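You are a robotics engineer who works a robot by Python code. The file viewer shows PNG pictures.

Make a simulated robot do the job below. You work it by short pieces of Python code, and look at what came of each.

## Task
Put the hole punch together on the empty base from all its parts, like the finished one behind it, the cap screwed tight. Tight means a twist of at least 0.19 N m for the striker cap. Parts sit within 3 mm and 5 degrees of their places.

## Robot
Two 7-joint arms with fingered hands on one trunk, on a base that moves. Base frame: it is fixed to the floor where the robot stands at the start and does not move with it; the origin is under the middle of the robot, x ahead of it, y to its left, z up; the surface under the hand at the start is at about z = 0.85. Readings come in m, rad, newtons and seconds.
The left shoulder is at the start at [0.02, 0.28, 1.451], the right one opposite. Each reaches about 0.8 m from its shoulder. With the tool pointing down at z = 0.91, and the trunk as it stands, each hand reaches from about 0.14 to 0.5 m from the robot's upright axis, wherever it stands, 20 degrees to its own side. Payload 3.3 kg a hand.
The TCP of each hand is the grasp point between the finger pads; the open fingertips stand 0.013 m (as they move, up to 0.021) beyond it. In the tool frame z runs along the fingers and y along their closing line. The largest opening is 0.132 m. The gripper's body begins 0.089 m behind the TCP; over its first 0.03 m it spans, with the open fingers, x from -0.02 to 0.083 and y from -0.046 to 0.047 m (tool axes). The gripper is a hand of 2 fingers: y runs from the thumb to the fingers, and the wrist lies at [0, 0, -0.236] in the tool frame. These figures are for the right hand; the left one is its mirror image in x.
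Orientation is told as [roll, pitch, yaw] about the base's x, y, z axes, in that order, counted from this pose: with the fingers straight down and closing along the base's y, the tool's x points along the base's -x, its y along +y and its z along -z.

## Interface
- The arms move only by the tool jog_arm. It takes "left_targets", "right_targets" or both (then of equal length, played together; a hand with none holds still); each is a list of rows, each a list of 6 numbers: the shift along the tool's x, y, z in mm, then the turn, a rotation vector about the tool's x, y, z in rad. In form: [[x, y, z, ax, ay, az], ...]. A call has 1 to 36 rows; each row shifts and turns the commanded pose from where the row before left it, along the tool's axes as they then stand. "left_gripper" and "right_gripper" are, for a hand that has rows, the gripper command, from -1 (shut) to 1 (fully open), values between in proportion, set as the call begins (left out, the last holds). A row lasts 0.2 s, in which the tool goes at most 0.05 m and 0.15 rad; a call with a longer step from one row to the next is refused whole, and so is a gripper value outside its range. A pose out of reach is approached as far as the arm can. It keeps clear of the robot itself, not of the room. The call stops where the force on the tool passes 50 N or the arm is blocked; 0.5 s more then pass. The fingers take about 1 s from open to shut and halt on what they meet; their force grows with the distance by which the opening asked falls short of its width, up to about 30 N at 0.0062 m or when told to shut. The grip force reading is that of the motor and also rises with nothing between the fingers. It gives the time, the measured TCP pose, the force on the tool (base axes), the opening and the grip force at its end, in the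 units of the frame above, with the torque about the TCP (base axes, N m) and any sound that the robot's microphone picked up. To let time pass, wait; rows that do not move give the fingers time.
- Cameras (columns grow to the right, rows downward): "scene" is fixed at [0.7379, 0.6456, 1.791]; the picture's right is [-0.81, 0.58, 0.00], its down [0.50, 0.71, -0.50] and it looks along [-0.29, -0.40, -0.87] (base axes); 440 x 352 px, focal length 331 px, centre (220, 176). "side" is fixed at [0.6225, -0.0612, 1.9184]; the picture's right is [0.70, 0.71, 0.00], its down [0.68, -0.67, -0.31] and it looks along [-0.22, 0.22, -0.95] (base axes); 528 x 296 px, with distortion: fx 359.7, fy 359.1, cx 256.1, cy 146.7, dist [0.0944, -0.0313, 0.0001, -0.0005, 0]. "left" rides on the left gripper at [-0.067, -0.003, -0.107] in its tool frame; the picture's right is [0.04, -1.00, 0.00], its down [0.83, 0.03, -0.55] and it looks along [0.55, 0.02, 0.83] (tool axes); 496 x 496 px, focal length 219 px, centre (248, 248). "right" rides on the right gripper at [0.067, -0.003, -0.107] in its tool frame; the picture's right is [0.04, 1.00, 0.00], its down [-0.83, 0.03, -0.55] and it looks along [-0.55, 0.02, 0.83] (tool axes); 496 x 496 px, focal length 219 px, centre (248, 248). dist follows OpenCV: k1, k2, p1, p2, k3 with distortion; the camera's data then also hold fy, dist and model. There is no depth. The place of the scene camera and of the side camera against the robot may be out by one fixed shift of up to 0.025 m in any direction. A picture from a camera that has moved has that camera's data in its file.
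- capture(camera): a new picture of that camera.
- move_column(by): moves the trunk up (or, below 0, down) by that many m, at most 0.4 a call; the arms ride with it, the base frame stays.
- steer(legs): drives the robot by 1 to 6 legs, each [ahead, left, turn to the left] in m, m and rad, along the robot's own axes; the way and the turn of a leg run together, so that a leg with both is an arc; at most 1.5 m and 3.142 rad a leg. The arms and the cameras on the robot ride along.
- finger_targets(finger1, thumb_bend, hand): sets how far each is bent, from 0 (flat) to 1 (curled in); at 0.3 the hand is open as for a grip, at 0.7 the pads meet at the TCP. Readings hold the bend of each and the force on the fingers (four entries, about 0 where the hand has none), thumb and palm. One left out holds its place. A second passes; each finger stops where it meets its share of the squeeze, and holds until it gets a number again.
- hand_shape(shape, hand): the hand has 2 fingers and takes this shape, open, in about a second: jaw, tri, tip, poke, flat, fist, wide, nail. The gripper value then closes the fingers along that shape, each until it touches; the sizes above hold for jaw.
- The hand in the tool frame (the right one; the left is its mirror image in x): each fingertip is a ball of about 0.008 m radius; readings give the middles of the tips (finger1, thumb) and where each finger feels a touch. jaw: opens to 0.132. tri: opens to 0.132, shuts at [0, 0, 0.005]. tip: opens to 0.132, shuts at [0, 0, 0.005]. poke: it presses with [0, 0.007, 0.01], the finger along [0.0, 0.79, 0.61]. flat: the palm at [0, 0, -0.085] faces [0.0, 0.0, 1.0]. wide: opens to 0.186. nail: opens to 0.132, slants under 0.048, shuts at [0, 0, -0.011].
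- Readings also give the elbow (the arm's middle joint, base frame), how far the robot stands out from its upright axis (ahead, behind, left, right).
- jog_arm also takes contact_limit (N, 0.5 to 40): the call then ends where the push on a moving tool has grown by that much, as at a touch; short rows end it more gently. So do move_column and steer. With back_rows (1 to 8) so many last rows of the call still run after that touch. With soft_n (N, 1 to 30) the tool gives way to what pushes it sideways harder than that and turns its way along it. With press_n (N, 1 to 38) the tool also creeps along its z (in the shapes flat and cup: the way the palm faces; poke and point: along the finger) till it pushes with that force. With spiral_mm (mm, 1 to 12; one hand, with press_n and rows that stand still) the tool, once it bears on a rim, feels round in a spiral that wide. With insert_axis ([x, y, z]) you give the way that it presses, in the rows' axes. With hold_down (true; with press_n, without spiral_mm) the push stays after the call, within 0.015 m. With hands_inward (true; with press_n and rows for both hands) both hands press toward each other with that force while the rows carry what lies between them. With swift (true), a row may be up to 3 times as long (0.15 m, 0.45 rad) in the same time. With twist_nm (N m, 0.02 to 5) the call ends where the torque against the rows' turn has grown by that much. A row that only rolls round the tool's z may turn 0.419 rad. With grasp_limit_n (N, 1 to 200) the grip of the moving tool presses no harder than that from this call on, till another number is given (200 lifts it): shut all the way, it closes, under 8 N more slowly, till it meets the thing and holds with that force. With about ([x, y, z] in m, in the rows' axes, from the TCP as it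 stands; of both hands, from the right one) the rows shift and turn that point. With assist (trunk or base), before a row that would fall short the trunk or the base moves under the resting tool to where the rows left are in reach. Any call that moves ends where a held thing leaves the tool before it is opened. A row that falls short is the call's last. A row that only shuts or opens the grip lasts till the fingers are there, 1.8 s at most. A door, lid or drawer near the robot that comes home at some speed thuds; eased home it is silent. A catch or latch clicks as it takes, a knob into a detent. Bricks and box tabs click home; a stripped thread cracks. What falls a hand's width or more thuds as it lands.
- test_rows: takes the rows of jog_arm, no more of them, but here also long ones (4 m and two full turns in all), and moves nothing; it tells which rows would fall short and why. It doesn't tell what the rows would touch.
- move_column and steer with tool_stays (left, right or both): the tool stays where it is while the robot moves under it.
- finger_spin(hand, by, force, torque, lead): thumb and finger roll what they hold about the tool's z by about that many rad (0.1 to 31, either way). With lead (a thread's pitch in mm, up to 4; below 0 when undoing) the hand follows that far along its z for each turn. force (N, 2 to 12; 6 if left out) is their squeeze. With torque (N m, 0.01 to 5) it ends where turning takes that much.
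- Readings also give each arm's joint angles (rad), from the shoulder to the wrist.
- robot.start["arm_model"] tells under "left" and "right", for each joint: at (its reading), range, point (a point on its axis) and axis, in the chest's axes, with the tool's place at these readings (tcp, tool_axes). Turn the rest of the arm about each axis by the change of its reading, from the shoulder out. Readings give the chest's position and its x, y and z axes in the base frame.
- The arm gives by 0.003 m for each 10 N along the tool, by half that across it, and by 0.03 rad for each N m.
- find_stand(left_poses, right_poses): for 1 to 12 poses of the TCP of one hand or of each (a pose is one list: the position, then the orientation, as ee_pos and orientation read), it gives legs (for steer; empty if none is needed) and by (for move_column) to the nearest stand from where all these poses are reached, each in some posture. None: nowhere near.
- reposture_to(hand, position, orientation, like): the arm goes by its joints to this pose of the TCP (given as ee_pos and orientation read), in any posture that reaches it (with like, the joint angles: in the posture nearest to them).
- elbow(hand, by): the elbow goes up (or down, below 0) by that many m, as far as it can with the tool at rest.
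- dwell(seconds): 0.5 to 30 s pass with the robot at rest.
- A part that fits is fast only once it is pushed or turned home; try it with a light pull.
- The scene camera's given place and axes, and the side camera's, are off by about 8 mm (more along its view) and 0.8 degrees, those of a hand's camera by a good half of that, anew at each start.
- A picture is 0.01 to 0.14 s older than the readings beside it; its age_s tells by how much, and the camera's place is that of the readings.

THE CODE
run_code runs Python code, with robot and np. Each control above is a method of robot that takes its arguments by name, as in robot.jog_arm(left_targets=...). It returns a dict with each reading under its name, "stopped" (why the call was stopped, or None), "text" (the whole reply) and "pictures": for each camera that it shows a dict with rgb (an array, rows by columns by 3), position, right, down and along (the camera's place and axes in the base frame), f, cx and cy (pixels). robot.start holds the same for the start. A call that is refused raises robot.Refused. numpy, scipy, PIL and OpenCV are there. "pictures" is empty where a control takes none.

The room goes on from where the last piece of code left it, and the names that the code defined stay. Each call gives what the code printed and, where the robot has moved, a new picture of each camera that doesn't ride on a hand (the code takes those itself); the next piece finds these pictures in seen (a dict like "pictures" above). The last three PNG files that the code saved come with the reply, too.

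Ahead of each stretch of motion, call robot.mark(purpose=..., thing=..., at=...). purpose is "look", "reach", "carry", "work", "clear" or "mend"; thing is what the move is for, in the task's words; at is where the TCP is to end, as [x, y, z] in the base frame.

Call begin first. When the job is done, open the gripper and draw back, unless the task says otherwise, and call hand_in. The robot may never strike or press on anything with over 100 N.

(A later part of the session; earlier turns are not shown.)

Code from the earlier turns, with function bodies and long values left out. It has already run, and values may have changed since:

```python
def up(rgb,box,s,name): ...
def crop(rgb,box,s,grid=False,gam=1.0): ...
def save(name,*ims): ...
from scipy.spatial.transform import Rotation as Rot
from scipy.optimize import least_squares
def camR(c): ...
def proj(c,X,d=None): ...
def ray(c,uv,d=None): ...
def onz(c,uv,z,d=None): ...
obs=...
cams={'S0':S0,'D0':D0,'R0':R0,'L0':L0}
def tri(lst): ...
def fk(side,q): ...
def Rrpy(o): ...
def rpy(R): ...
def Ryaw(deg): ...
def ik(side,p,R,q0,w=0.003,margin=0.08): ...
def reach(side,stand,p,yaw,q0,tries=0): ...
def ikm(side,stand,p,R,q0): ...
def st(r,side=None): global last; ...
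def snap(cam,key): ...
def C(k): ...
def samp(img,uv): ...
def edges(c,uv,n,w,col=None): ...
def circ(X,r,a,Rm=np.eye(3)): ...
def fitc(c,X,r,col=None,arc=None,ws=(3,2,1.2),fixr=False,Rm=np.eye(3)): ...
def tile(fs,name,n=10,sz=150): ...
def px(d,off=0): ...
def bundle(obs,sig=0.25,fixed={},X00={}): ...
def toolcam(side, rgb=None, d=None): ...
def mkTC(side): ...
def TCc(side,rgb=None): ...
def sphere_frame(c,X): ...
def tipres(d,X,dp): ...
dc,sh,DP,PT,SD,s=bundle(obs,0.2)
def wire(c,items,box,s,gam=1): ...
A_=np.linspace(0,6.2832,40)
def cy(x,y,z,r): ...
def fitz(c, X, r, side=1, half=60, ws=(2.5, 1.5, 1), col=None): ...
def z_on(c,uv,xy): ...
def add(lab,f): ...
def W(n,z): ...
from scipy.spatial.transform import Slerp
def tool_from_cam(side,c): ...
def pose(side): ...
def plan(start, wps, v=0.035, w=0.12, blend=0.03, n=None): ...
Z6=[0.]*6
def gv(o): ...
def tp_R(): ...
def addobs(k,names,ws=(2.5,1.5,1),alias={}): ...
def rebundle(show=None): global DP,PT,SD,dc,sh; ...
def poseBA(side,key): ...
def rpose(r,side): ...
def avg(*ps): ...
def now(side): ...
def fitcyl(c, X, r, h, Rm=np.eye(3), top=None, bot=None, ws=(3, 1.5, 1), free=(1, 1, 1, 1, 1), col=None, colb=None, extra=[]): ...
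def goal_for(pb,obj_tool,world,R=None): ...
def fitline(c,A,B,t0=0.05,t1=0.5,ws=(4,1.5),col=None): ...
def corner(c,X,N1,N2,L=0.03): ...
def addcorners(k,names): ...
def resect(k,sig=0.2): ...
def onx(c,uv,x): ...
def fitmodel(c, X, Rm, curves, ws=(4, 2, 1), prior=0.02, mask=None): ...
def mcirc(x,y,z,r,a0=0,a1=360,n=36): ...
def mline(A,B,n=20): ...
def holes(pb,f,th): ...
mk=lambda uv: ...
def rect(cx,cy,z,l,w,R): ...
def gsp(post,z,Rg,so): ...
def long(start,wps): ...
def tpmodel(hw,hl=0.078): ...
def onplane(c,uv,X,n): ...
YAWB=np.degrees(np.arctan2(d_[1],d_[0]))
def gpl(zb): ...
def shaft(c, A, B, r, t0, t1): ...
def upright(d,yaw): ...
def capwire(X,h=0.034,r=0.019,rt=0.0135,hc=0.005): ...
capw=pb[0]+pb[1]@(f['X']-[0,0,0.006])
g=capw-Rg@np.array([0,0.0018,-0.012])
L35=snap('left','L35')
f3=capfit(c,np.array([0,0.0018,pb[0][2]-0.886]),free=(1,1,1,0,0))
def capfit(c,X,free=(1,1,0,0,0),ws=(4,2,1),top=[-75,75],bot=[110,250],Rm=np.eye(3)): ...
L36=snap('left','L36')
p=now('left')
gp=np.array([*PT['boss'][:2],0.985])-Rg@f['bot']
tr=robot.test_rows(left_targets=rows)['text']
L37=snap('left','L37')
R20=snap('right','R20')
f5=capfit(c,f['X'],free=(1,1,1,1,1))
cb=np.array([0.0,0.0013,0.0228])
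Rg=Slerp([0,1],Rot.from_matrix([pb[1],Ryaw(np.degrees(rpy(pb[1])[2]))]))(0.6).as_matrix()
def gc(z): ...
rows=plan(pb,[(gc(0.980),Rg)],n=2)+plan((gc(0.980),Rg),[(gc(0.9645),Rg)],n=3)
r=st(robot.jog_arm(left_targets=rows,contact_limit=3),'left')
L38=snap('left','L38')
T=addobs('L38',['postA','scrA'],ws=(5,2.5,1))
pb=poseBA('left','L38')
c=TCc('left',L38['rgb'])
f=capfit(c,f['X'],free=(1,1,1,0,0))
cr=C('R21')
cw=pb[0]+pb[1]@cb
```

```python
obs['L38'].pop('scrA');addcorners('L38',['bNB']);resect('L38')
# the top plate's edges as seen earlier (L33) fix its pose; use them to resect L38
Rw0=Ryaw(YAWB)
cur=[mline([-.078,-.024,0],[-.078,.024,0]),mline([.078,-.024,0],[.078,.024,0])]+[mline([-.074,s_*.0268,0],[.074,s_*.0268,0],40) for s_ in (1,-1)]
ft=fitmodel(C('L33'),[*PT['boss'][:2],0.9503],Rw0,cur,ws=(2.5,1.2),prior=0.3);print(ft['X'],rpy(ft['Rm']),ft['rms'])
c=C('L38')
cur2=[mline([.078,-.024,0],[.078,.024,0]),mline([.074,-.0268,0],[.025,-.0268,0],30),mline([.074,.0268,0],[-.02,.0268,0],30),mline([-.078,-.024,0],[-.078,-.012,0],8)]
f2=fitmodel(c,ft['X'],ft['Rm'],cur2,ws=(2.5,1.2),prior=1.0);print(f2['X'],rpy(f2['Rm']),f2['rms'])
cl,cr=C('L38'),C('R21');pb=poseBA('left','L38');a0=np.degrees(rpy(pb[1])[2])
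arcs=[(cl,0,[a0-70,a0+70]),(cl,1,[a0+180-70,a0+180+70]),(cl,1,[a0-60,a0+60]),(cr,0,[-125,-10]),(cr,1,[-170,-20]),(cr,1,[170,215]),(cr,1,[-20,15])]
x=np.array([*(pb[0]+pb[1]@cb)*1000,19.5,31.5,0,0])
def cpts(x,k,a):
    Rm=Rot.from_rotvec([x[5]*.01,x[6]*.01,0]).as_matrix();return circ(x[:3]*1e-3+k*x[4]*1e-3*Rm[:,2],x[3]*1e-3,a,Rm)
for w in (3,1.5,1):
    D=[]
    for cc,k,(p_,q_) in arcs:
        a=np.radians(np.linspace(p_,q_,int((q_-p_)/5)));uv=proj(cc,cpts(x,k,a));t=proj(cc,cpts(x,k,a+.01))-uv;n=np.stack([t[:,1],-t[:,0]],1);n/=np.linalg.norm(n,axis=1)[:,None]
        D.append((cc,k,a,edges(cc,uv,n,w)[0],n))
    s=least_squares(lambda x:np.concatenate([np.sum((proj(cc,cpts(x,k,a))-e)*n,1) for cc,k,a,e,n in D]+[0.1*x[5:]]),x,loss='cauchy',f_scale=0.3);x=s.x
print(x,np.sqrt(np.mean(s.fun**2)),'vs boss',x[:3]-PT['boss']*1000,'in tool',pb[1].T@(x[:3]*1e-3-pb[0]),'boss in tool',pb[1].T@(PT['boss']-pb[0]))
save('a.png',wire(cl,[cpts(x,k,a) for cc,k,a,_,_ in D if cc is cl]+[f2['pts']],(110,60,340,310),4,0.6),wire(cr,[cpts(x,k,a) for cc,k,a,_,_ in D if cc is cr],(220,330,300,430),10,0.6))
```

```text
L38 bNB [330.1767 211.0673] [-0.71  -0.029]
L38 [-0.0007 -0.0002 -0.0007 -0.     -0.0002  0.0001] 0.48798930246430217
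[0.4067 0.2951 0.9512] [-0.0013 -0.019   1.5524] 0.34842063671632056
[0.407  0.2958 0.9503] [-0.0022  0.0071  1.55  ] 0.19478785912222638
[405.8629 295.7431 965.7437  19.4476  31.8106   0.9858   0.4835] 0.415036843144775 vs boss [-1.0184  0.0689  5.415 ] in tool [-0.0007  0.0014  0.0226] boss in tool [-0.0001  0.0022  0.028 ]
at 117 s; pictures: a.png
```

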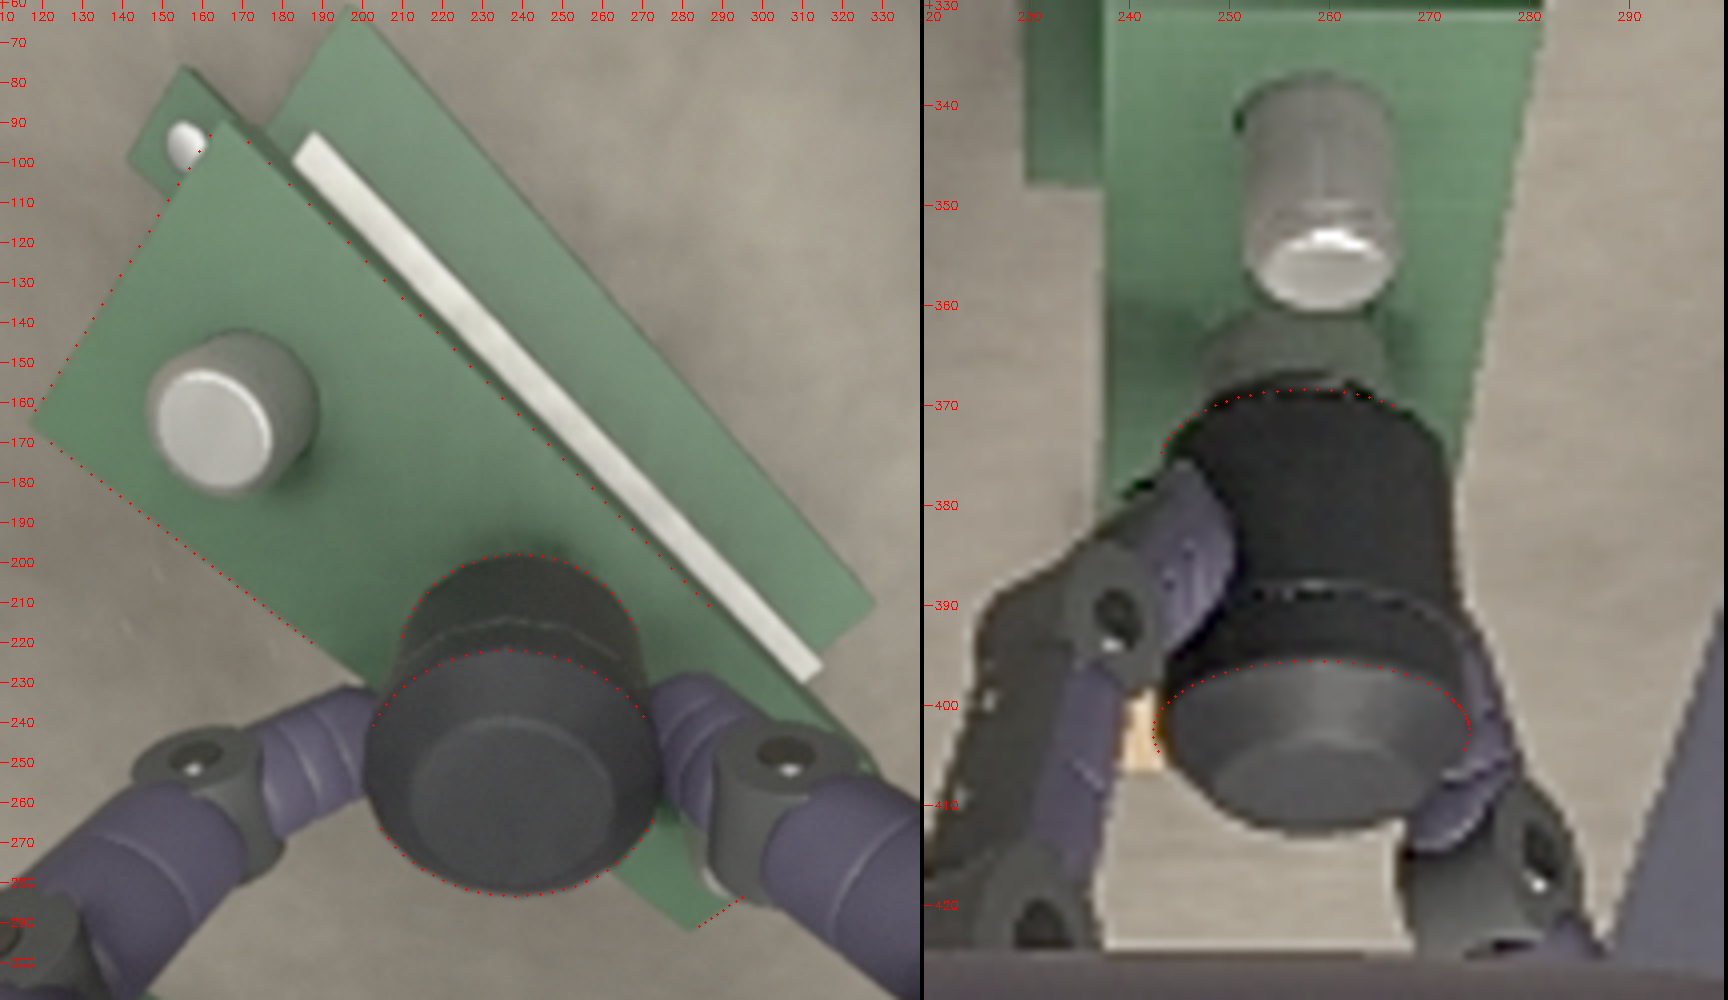

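```python
rows=[[0.6,0.8,2,0,0,0]]+[[0,0,2,0,0,0]]*6
r=st(robot.jog_arm(left_targets=rows,contact_limit=4),'left')
def capstate(kl,kr,x0=None,show=True):
    snap('left',kl);snap('right',kr)
    addobs(kr,['postA'],ws=(3,1.5,1));resect(kr);cr=C(kr)
    arcs=[(1,[-170,-20]),(1,[170,215]),(1,[-20,15])]
    p=now('left');z0=(p[0]+p[1]@np.array([-0.0007,0.0014,0.0226]))[2]*1000 if x0 is None else x0
    xx=np.array([*PT['boss'][:2]*1000,z0,19.45,31.8,0,0])
    for w in (3,1.5,1):
        D=[]
        for k,(p_,q_) in arcs:
            a=np.radians(np.linspace(p_,q_,int((q_-p_)/5)));uv=proj(cr,cpts(xx,k,a));t=proj(cr,cpts(xx,k,a+.01))-uv;n=np.stack([t[:,1],-t[:,0]],1);n/=np.linalg.norm(n,axis=1)[:,None]
            D.append((k,a,edges(cr,uv,n,w)[0],n))
        def mk(y): return xx+np.array([y[0],0,y[1],0,0,0,0])
        s=least_squares(lambda y:np.concatenate([np.sum((proj(cr,cpts(mk(y),k,a))-e)*n,1) for k,a,e,n in D]),[0,0],loss='cauchy',f_scale=0.3);xx=mk(s.x)
    print('cap bottom by hand',round(z0,1),'by right camera',np.round(xx[:3],1),'boss',np.round(PT['boss']*1000,1))
    if show: save('a.png',crop(cams[kl]['rgb'],(110,60,370,320),4,10,0.7),wire(cr,[cpts(xx,k,a) for k,a,_,_ in D],(220,330,300,430),10,0.6))
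capstate('L39','R22')
```

```text
t 119.2 stopped: stopped in row 6 (left hand): the force on the tool changed by as much as was asked; the commanded pose now lies on the row's line, as far along as the tool got
left pos [0.4095, 0.295, 0.9807] ori [-0.004, -0.001, -2.344] F [1.0, -0.7, -1.1] M [-0.03, -0.03, 0.03] open 0.0344 grip 21.7
   q [1.637, -0.206, -1.909, 1.721, -1.215, 0.009, 2.716] tips [[0.0002, 0.0242, 0.0052], [0.0001, -0.0233, 0.0038]] ff [20.3, 0.0, 0.1, 0.0, 19.8, 0.0]
R22 postA [-0.4239 -0.4961  0.    ] 16.0
R22 [-0.0003  0.0002 -0.0001 -0.0002 -0.0002  0.0001] 0.2210663797997634
cap bottom by hand 957.4 by right camera [407.  295.7 957.2] boss [406.9 295.7 960.3]
at 119 s; pictures: scene, side, a.png
```

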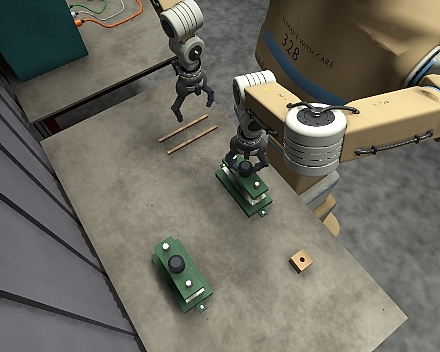

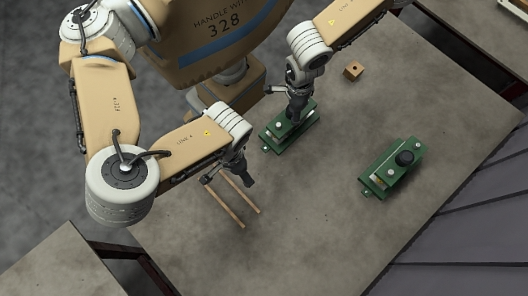

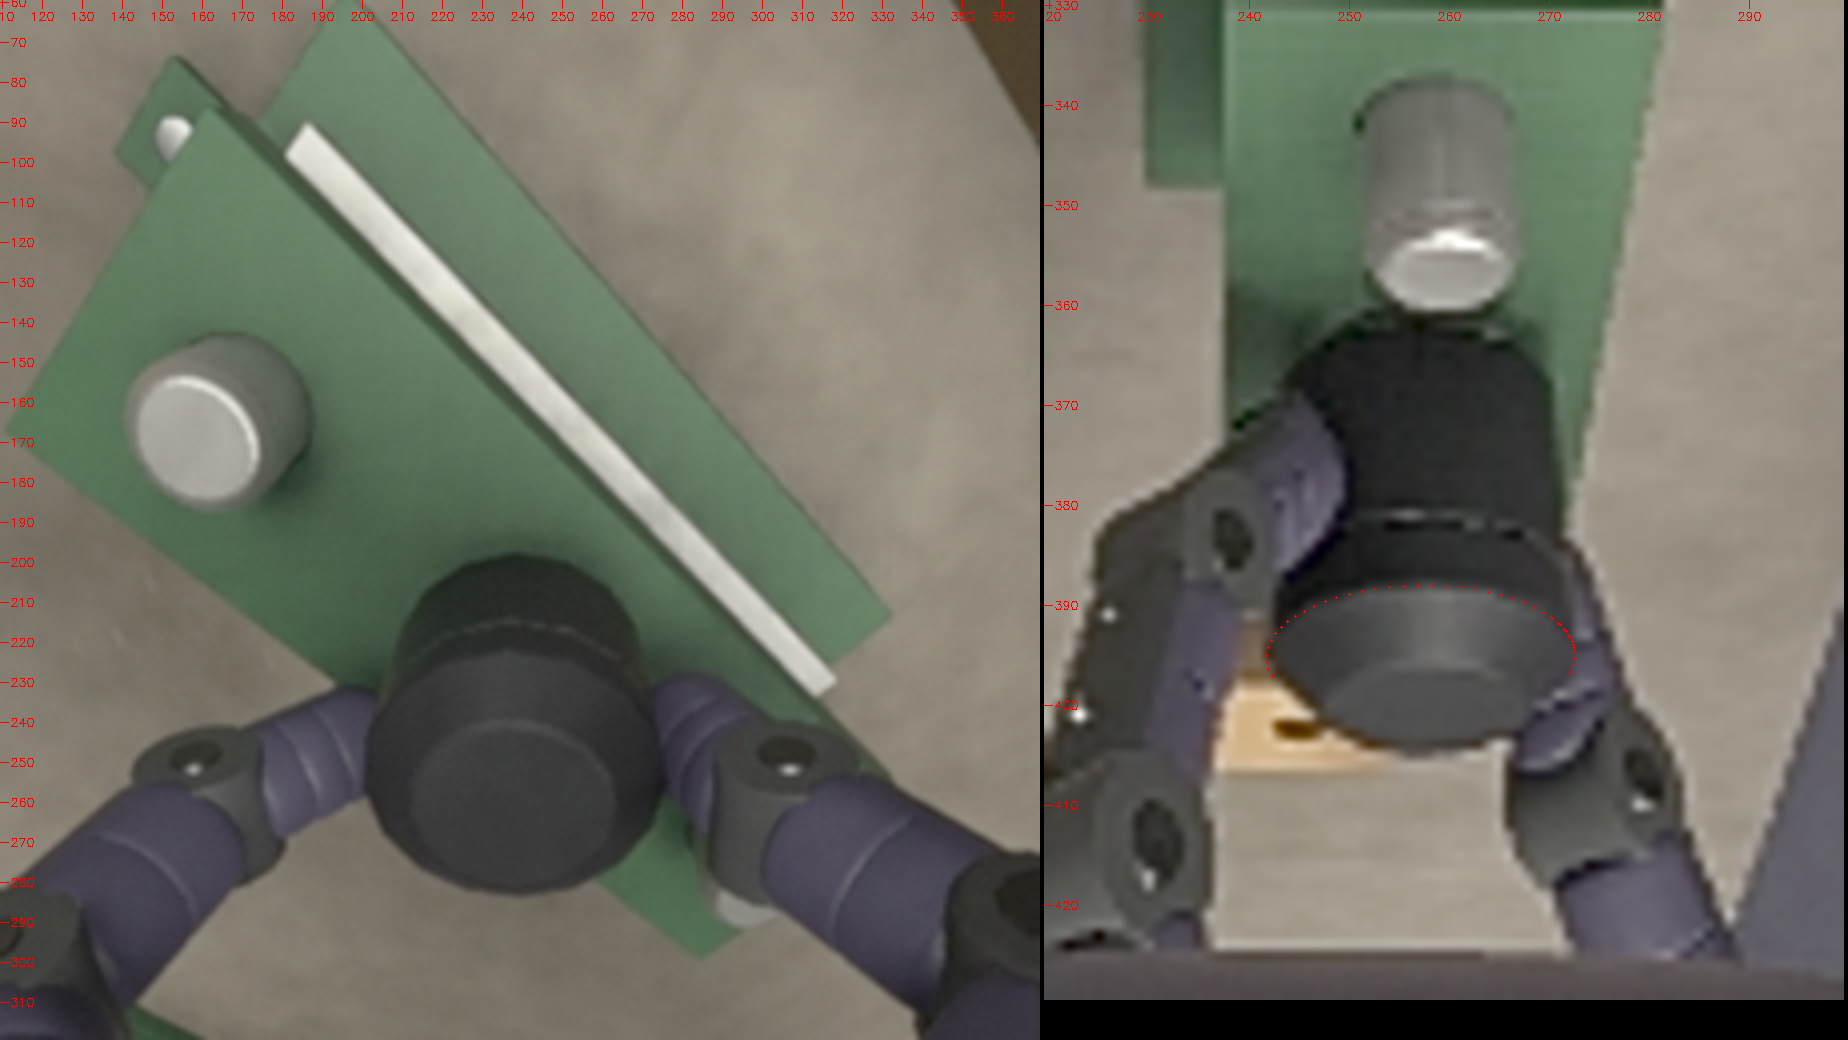

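```python
robot.mark(purpose='work',thing='striker cap',at=[0.408,0.296,0.975])
rows=[[0,0,0,0,0,0.08],[0,0,0,0,0,0.15]]+[[0,0,0,0,0,0.2]]*25+[[0,0,0,0,0,0.15],[0,0,0,0,0,0.08]]
print(sum(x[5] for x in rows),robot.test_rows(left_targets=rows)['text'])
r=st(robot.jog_arm(left_targets=rows,about=[-0.0006,0.0013,0.0],press_n=4,twist_nm=0.14,grasp_limit_n=16),'left');print(r['text'])
capstate('L40','R23')
```

```text
5.46 every row is in reach
left fingertips at the last pose, as now bent (base frame): [[0.434, 0.299, 0.974], [0.386, 0.297, 0.975]]
t 123.0 stopped: stopped in row 17 (right hand): the arm was blocked; the commanded pose is now the measured one
left pos [0.4082, 0.2942, 0.9795] ori [0.009, 0.003, 1.105] F [-2.0, -0.1, -1.9] M [0.0, 0.0, 0.01] open 0.035 grip 16.3
   q [1.88, -0.326, -2.185, 1.759, -0.82, 0.171, 0.024] tips [[0.0005, 0.0256, 0.0047], [0.0001, -0.0233, 0.0038]] ff [15.9, 0.1, 0.0, 0.1, 15.0, 0.0]
t: 123.0
left_ee_pos: [0.4082, 0.2942, 0.9795]
left_orientation: [0.009, 0.003, 1.105]
left_contact_force: [-2.0, -0.1, -1.9]
left_moment: [0.0, 0.0, 0.01]
left_opening: 0.035
left_finger_force: 16.3
left_shape: jaw
left_bend: [0.6, 0.6]
left_finger forces: [15.9, 0.1, 0.0, 0.1, 15.0, 0.0]
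left_fingertips: [[0.0005, 0.0256, 0.0047], [0.0001, -0.0233, 0.0038]]
left_touch: [[-0.0005, 0.0204, 0.004], [-0.0002, -0.0172, 0.0032]]
left_joint angles: [1.88, -0.326, -2.185, 1.759, -0.82, 0.171, 0.024]
left_elbow: [0.4231, 0.4517, 1.4185]
right_ee_pos: [0.4214, 0.0577, 1.008]
right_orientation: [0.004, -0.007, 1.546]
right_contact_force: [0.1, -0.4, -0.4]
right_moment: [0.02, -0.01, -0.01]
right_opening: 0.0838
right_finger_force: 0.0
right_shape: jaw
right_bend: [0.44, 0.46]
right_finger forces: [0.0, 0.1, 0.0, 0.0, 0.1, 0.0]
right_fingertips: [[0.0001, 0.0501, 0.0042], [-0.0002, -0.0504, 0.0045]]
right_joint angles: [1.857, 0.532, -2.131, 2.278, -1.093, -0.072, 0.112]
right_elbow: [0.4161, -0.1198, 1.411]
left joints allow a turn about the tool's z of: [0.0, -3.142]
the left upper arm leant on something, up to 49 N
trunk travel left (down, up): [-0.631, 0.13]
robot x, y, heading: [0.139, 0.2861, -0.003]
stands out: [0.358, 0.308, 0.344, 0.479]
chest position: [0.1435, 0.286, 1.3509]
chest axes: [[1.0, -0.0015, -0.0061], [0.0015, 1.0, 0.0014], [0.0061, -0.0014, 1.0]]
hardest press of base, trunk or arm so far: 48 N
stops so far: 1
stopped in row 17 (right hand): the arm was blocked; the commanded pose is now the measured one
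R23 postA [-0.36   -0.3449  0.    ] 15.8
R23 [-0.0003  0.0001 -0.     -0.0001 -0.0002  0.0001] 0.17865842069101087
cap bottom by hand 956.3 by right camera [406.7 295.7 956.2] boss [406.9 295.7 960.3]
at 123 s; hardest press of base, trunk or arm so far: 48 N; pictures: scene, side, a.png
```

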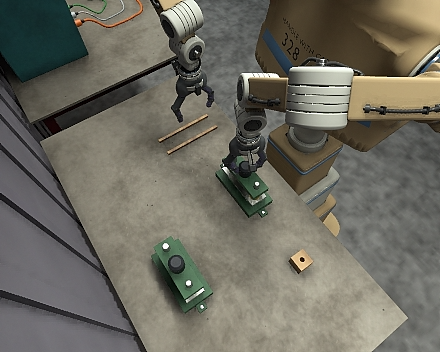

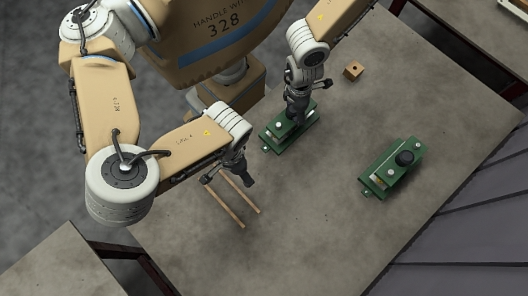

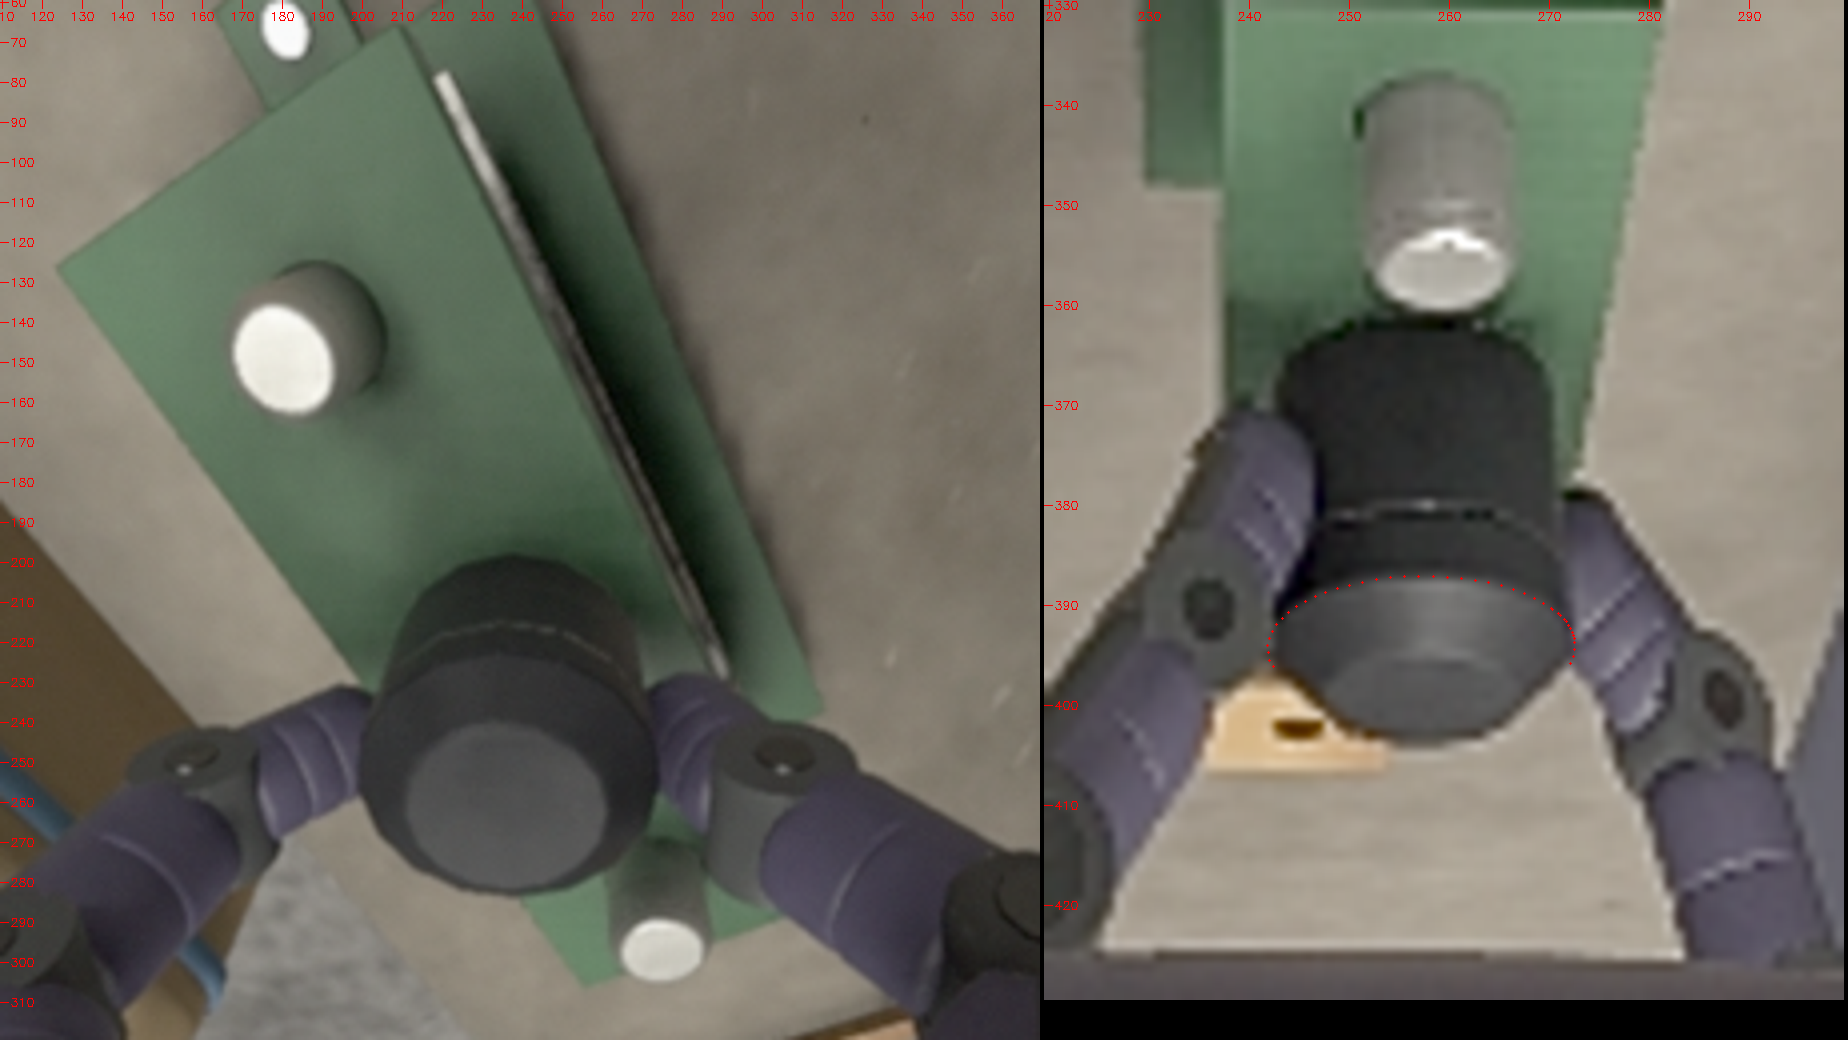

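```python
robot.mark(purpose='mend',thing='striker cap',at=[0.408,0.295,0.979])
r=st(robot.elbow(hand='left',by=-0.085),'left');print(r['text'])
```

```text
t 124.2 stopped: None
left pos [0.4085, 0.2941, 0.9798] ori [0.009, 0.003, 1.105] F [-3.0, -0.1, -0.8] M [0.04, 0.03, -0.04] open 0.0343 grip 16.4
   q [1.564, -0.187, -1.798, 1.686, -1.347, -0.028, -0.164] tips [[0.0005, 0.0256, 0.0047], [-0.0002, -0.0226, 0.0044]] ff [15.7, 0.1, 0.0, 0.0, 13.6, 0.0]
t: 124.2
left_ee_pos: [0.4085, 0.2941, 0.9798]
left_orientation: [0.009, 0.003, 1.105]
left_contact_force: [-3.0, -0.1, -0.8]
left_moment: [0.04, 0.03, -0.04]
left_opening: 0.0343
left_finger_force: 16.4
left_shape: jaw
left_bend: [0.6, 0.6]
left_finger forces: [15.7, 0.1, 0.0, 0.0, 13.6, 0.0]
left_fingertips: [[0.0005, 0.0256, 0.0047], [-0.0002, -0.0226, 0.0044]]
left_touch: [[0.0006, 0.0197, 0.0055], [-0.0003, -0.018, 0.0036]]
left_joint angles: [1.564, -0.187, -1.798, 1.686, -1.347, -0.028, -0.164]
left_elbow: [0.4421, 0.4856, 1.3312]
right_ee_pos: [0.4215, 0.0577, 1.0077]
right_orientation: [0.004, -0.007, 1.546]
right_contact_force: [-0.6, -0.1, -0.4]
right_moment: [-0.03, 0.05, 0.0]
right_opening: 0.0838
right_finger_force: 0.0
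right_shape: jaw
right_bend: [0.44, 0.46]
right_finger forces: [0.1, 0.0, 0.0, 0.0, 0.0, 0.1]
right_fingertips: [[0.0001, 0.0501, 0.0042], [-0.0002, -0.0504, 0.0045]]
right_joint angles: [1.885, 0.534, -2.133, 2.29, -1.091, -0.049, 0.12]
right_elbow: [0.4128, -0.1192, 1.4097]
the left upper arm leant on something, up to 40 N
trunk travel left (down, up): [-0.631, 0.13]
robot x, y, heading: [0.1389, 0.2861, -0.003]
stands out: [0.364, 0.308, 0.339, 0.48]
chest position: [0.1428, 0.287, 1.3416]
chest axes: [[1.0, -0.0015, -0.0066], [0.0015, 1.0, 0.0012], [0.0066, -0.0012, 1.0]]
hardest press of base, trunk or arm so far: 48 N
stops so far: 1
at 124 s; hardest press of base, trunk or arm so far: 48 N; pictures: scene, side
```

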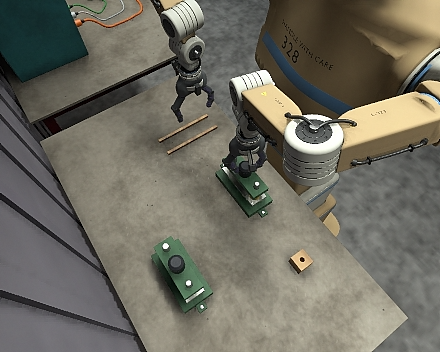

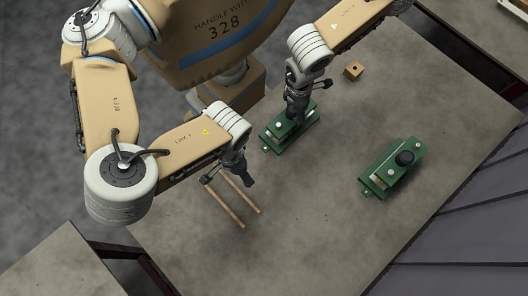

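```python
robot.mark(purpose='work',thing='striker cap',at=[0.408,0.296,0.977])
def brief(r):
    global last; last=r
    ex=[l for l in r['text'].split('\n') if ':' not in l or l.startswith(('sound','hard','left_mean','left mean'))]
    print('t',r['t'],r['stopped'],'pos',r['left_ee_pos'],'ori',r['left_orientation'],'F',r['left_contact_force'],'M',r['left_moment'],'q',r['left_joint angles'],'elbow',r['left_elbow'],'ff',r['left_finger forces'],ex);return r
LEAD=0.38
def turnrows(angs,first=(0,0,0)):
    rows=[[0,0,LEAD*a,0,0,a] for a in angs]
    for i in range(3): rows[0][i]+=first[i]
    return rows
AB=[-0.0006,0.0015,0.0]
rows=turnrows([0.1,0.2,0.2,0.2,0.2,0.2,0.1],(0.27,0.5,0.6))
print(robot.test_rows(left_targets=rows)['text'])
r=brief(robot.jog_arm(left_targets=rows,about=AB,twist_nm=0.14))
if r['stopped'] is None and 'leant' not in r['text'] and r['left_joint angles'][1]>-0.26:
    rows=turnrows([0.1,0.2,0.2,0.2,0.2,0.2,0.2,0.15])
    tr=robot.test_rows(left_targets=rows)['text'];print(tr)
    if tr.startswith('every'): r=brief(robot.jog_arm(left_targets=rows,about=AB,twist_nm=0.14))
capstate('L41','R24')
```

```text
every row is in reach
left fingertips at the last pose, as now bent (base frame): [[0.411, 0.32, 0.972], [0.407, 0.272, 0.973]]
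t 126.0 None pos [0.4059, 0.2943, 0.9794] ori [0.006, 0.009, -0.1] F [0.5, 4.2, 0.9] M [0.02, 0.03, 0.05] q [1.679, -0.23, -1.941, 1.719, -1.173, 0.051, -1.299] elbow [0.4376, 0.4742, 1.3633] ff [16.4, 0.0, 0.0, 0.0, 12.6, 0.0] ['hardest press of base, trunk or arm so far: 48 N']
every row is in reach
left fingertips at the last pose, as now bent (base frame): [[0.432, 0.296, 0.971], [0.383, 0.294, 0.972]]
t 127.9 None pos [0.4073, 0.2959, 0.9792] ori [-0.006, 0.006, -1.544] F [3.0, 2.1, 0.0] M [0.02, -0.03, 0.01] q [1.861, -0.291, -2.108, 1.78, -0.918, 0.152, -2.639] elbow [0.4253, 0.4608, 1.4012] ff [16.1, 0.0, 0.0, 0.1, 13.1, 0.0] ['hardest press of base, trunk or arm so far: 48 N']
R24 postA [-0.377  -0.3535  0.    ] 15.8
R24 [-0.0003  0.0001 -0.     -0.0001 -0.0002  0.0001] 0.18641889237819598
cap bottom by hand 956.5 by right camera [407.  295.7 955.2] boss [406.9 295.7 960.3]
at 128 s; hardest press of base, trunk or arm so far: 48 N; pictures: scene, side, a.png
```

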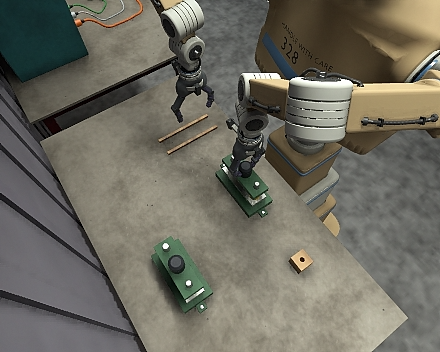

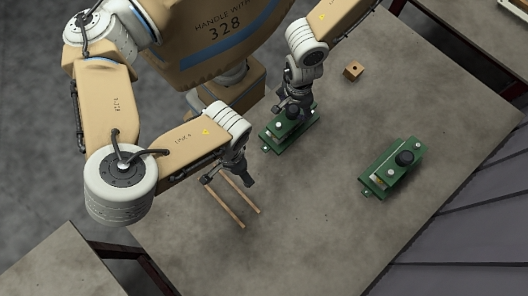

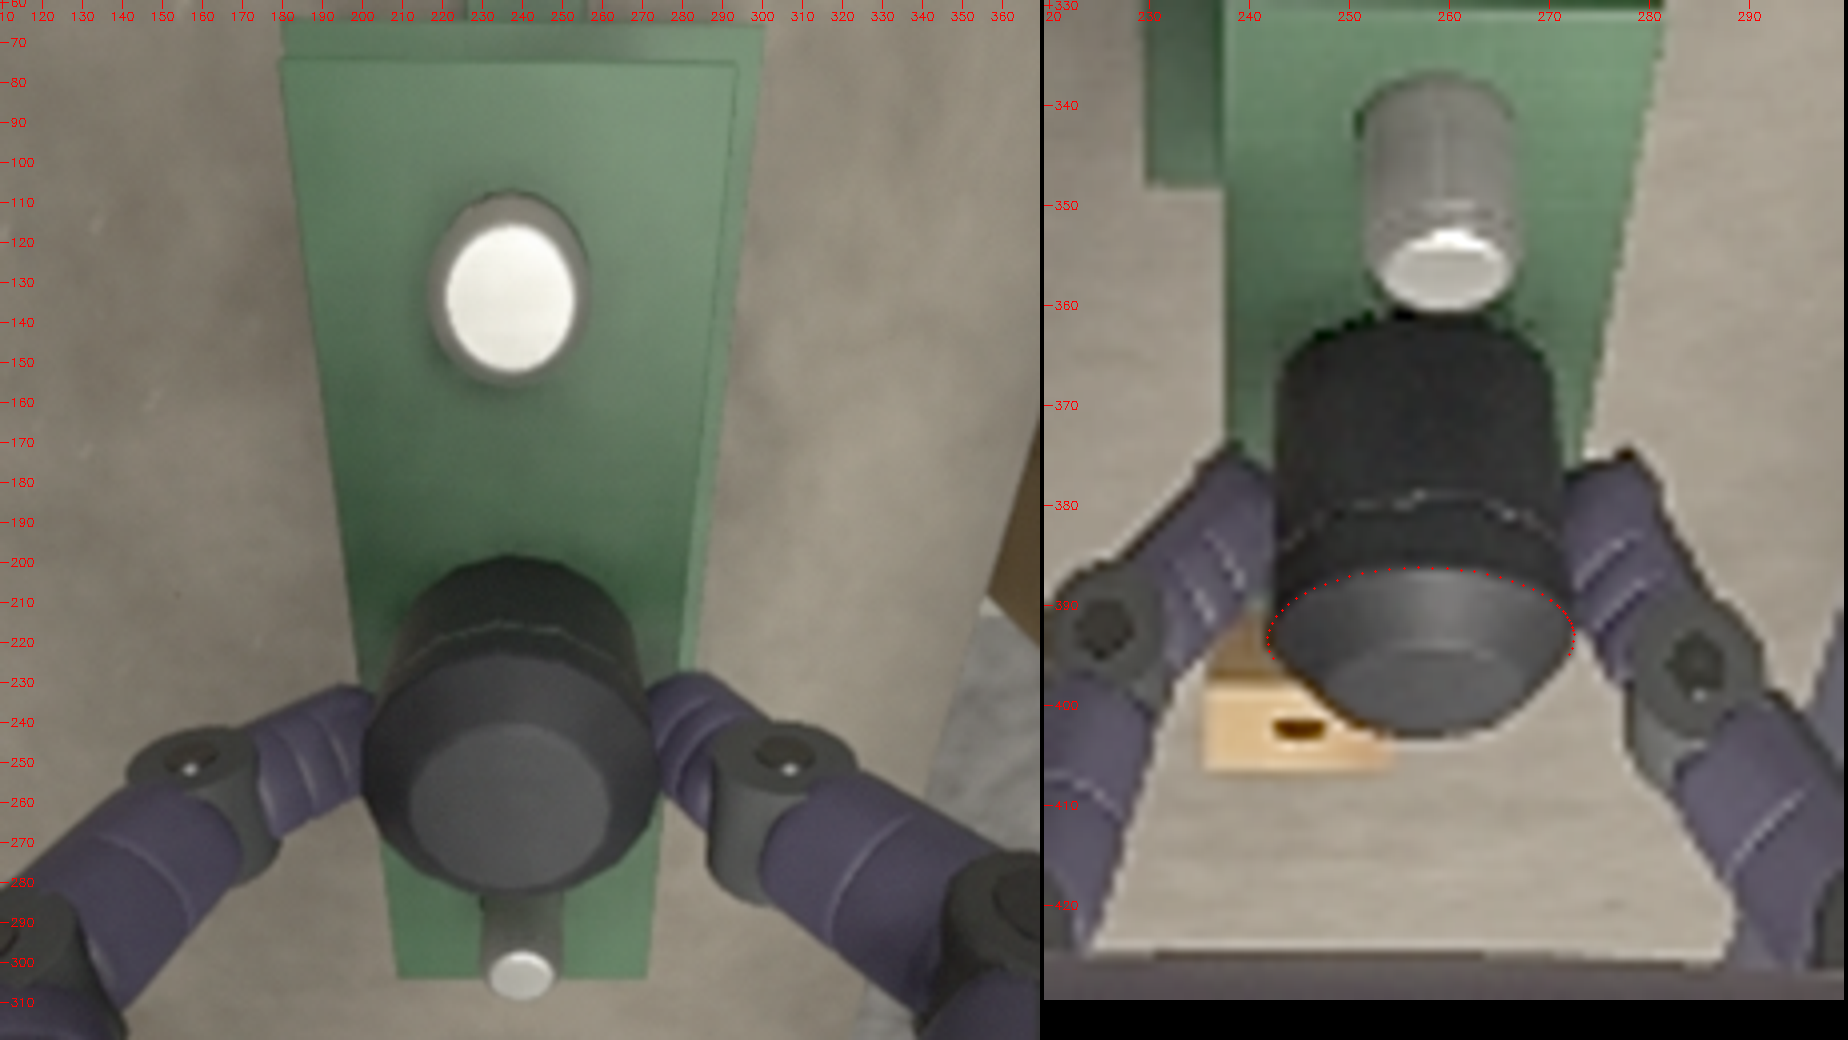

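```python
p=now('left');sft=p[1].T@(np.array([*PT['boss'][:2],p[0][2]])-p[0]);print(sft)
rows=[Z6,[-0.3,1.0,0,0,0,0]]+[[0,0,0,0,0,-a] for a in [0.2]+[0.4]*12+[0.2]]
tr=robot.test_rows(left_targets=rows)['text'];print(tr);assert tr.startswith('every')
r=brief(robot.jog_arm(left_targets=rows,left_gripper=gv(0.05)))
capstate('L42','R25',x0=955.2)
c=TCc('left',cams['L42']['rgb'])
def capfit2(c,X,free=(1,1,0,0,0)): return fitcyl(c,X,0.01945,0.0318,top=[-70,70,120,240],bot=[110,250],free=free,ws=(4,2,1))
f=capfit2(c,np.array([0,0,-0.008]),(1,1,1,0,0));print(f['X'],f['bot'],f['rms'])
```

```text
[-0.0012  0.001  -0.    ]
every row is in reach
left fingertips at the last pose, as now bent (base frame): [[0.42, 0.275, 0.971], [0.396, 0.318, 0.972]]
t 133.9 None pos [0.4055, 0.2974, 0.9775] ori [-0.004, -0.008, -2.629] F [-0.1, 0.3, -0.5] M [0.02, 0.04, 0.02] q [1.595, -0.188, -1.868, 1.71, -1.265, -0.016, 2.409] elbow [0.4403, 0.4833, 1.3459] ff [0.0, 0.0, 0.1, 0.0, 0.1, 0.0] ['hardest press of base, trunk or arm so far: 48 N']
R25 postA [-0.3483 -0.7359  0.    ] 16.1
R25 [-0.0003  0.0003 -0.0001 -0.0002 -0.0002  0.0001] 0.2299383838964758
cap bottom by hand 955.2 by right camera [403.9 295.7 955.1] boss [406.9 295.7 960.3]
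[ 0.0002  0.0029 -0.0112] [0.0002 0.0029 0.0206] 0.268922508497831
at 134 s; hardest press of base, trunk or arm so far: 48 N; pictures: scene, side, a.png
```

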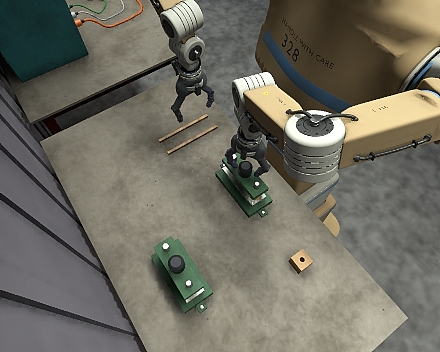

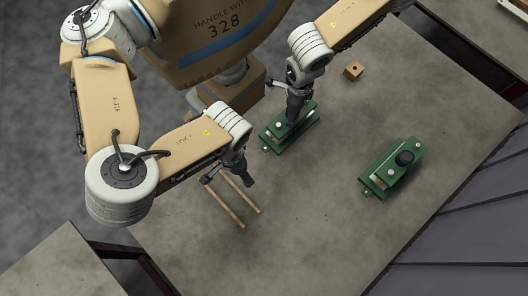

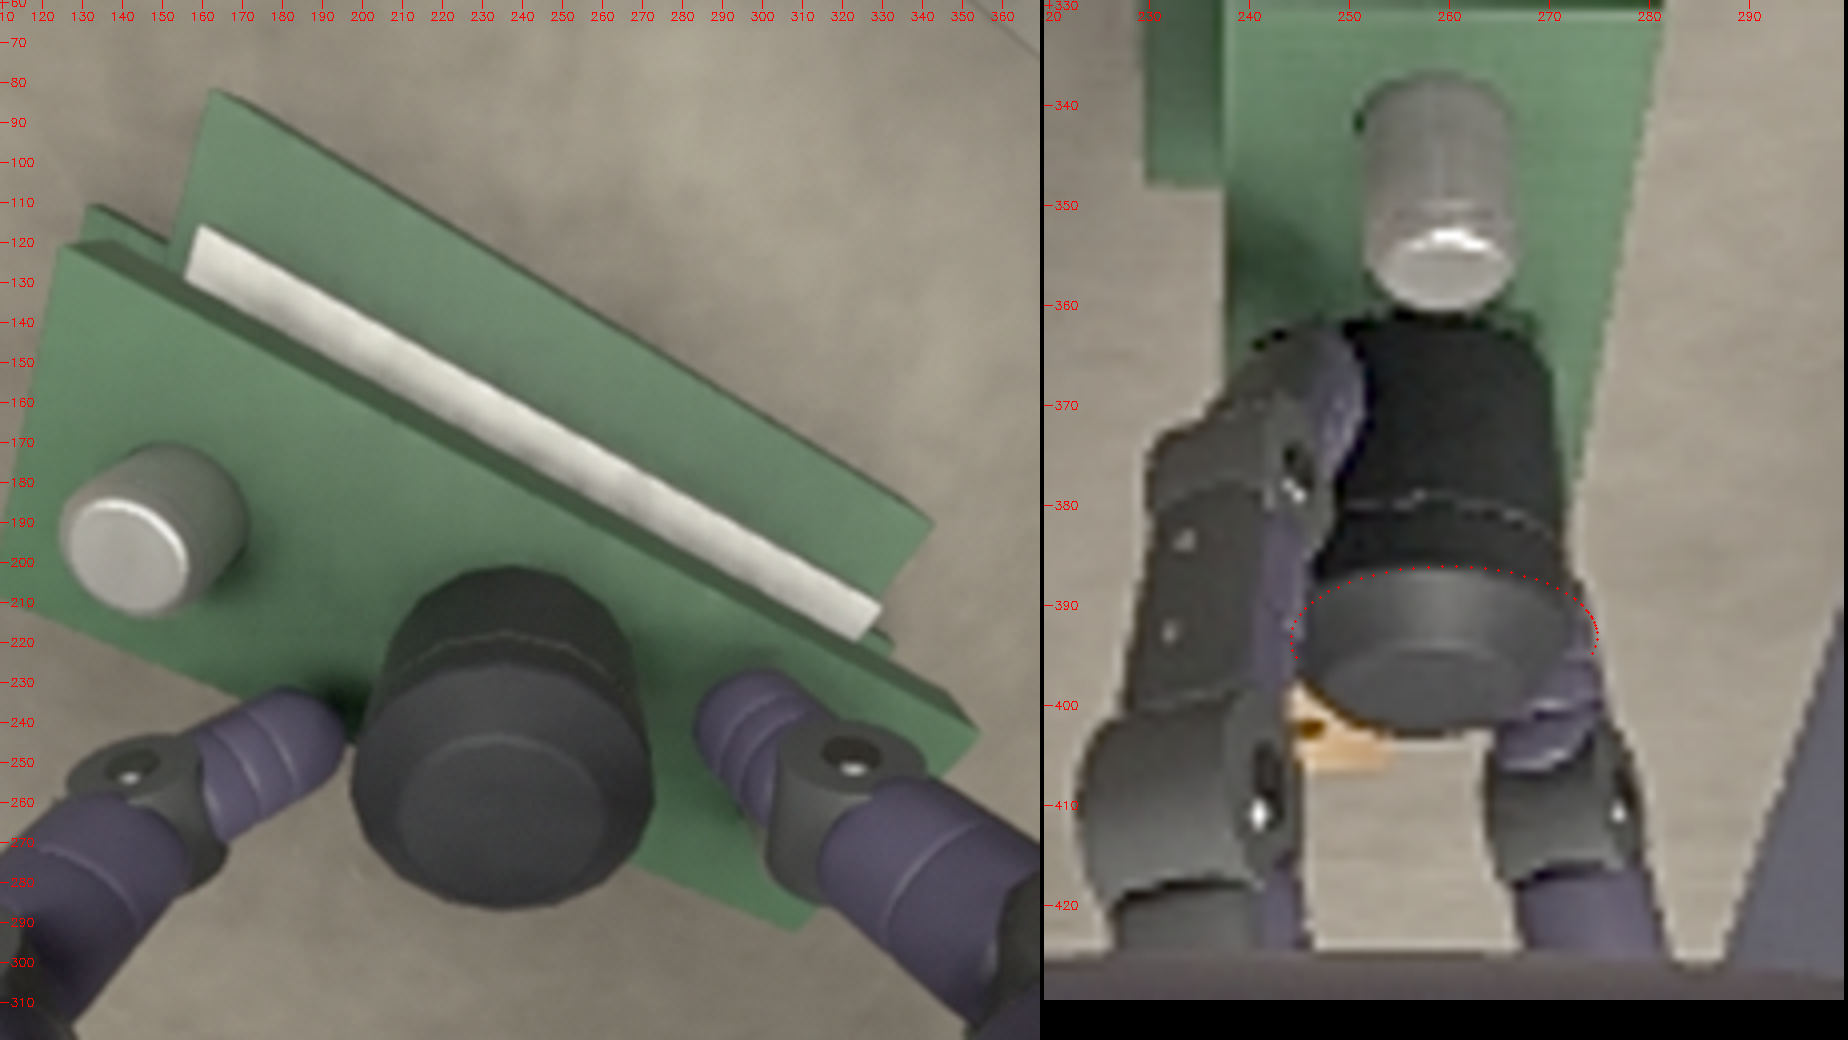

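```python
r=brief(robot.jog_arm(left_targets=[[0.2,1.8,-1.0,0,0,0],Z6,Z6,Z6],left_gripper=-1,grasp_limit_n=11))
AB=[0.0,0.0012,0.0]
def stroke(total,tw=0.13):
    n=int(round((total-0.2)/0.2));rows=turnrows([0.1]+[0.2]*n+[0.1])
    tr=robot.test_rows(left_targets=rows)['text']
    assert tr.startswith('every'),tr
    return brief(robot.jog_arm(left_targets=rows,about=AB,twist_nm=tw))
assert min(r['left_finger forces'][0],r['left_finger forces'][4])>4
r=stroke(2.2)
capstate('L43','R26',x0=954.5)
```

```text
t 135.2 None pos [0.408, 0.2956, 0.9769] ori [-0.004, -0.008, -2.631] F [0.2, 0.7, 0.6] M [0.0, -0.02, -0.03] q [1.606, -0.199, -1.89, 1.698, -1.239, -0.003, 2.403] elbow [0.4393, 0.4861, 1.3493] ff [8.8, 0.1, 0.0, 0.0, 8.9, 0.0] ['left_mean force: [0.25, 0.19, 0.16]', 'hardest press of base, trunk or arm so far: 48 N']
t 138.0 None pos [0.4093, 0.2931, 0.9772] ori [0.009, 0.004, 1.455] F [-3.4, -3.4, -0.4] M [-0.02, 0.03, 0.05] q [1.775, -0.262, -2.065, 1.738, -0.997, 0.108, 0.297] elbow [0.4316, 0.4699, 1.3891] ff [11.2, 0.0, 0.0, 0.1, 8.3, 0.0] ['hardest press of base, trunk or arm so far: 48 N']
R26 postA [-0.3218 -0.518   0.    ] 15.8
R26 [-0.0003  0.0002 -0.0001 -0.0002 -0.0002  0.0001] 0.18671941344224488
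cap bottom by hand 954.5 by right camera [406.8 295.7 954.6] boss [406.9 295.7 960.3]
at 138 s; hardest press of base, trunk or arm so far: 48 N; pictures: scene, side, a.png
```

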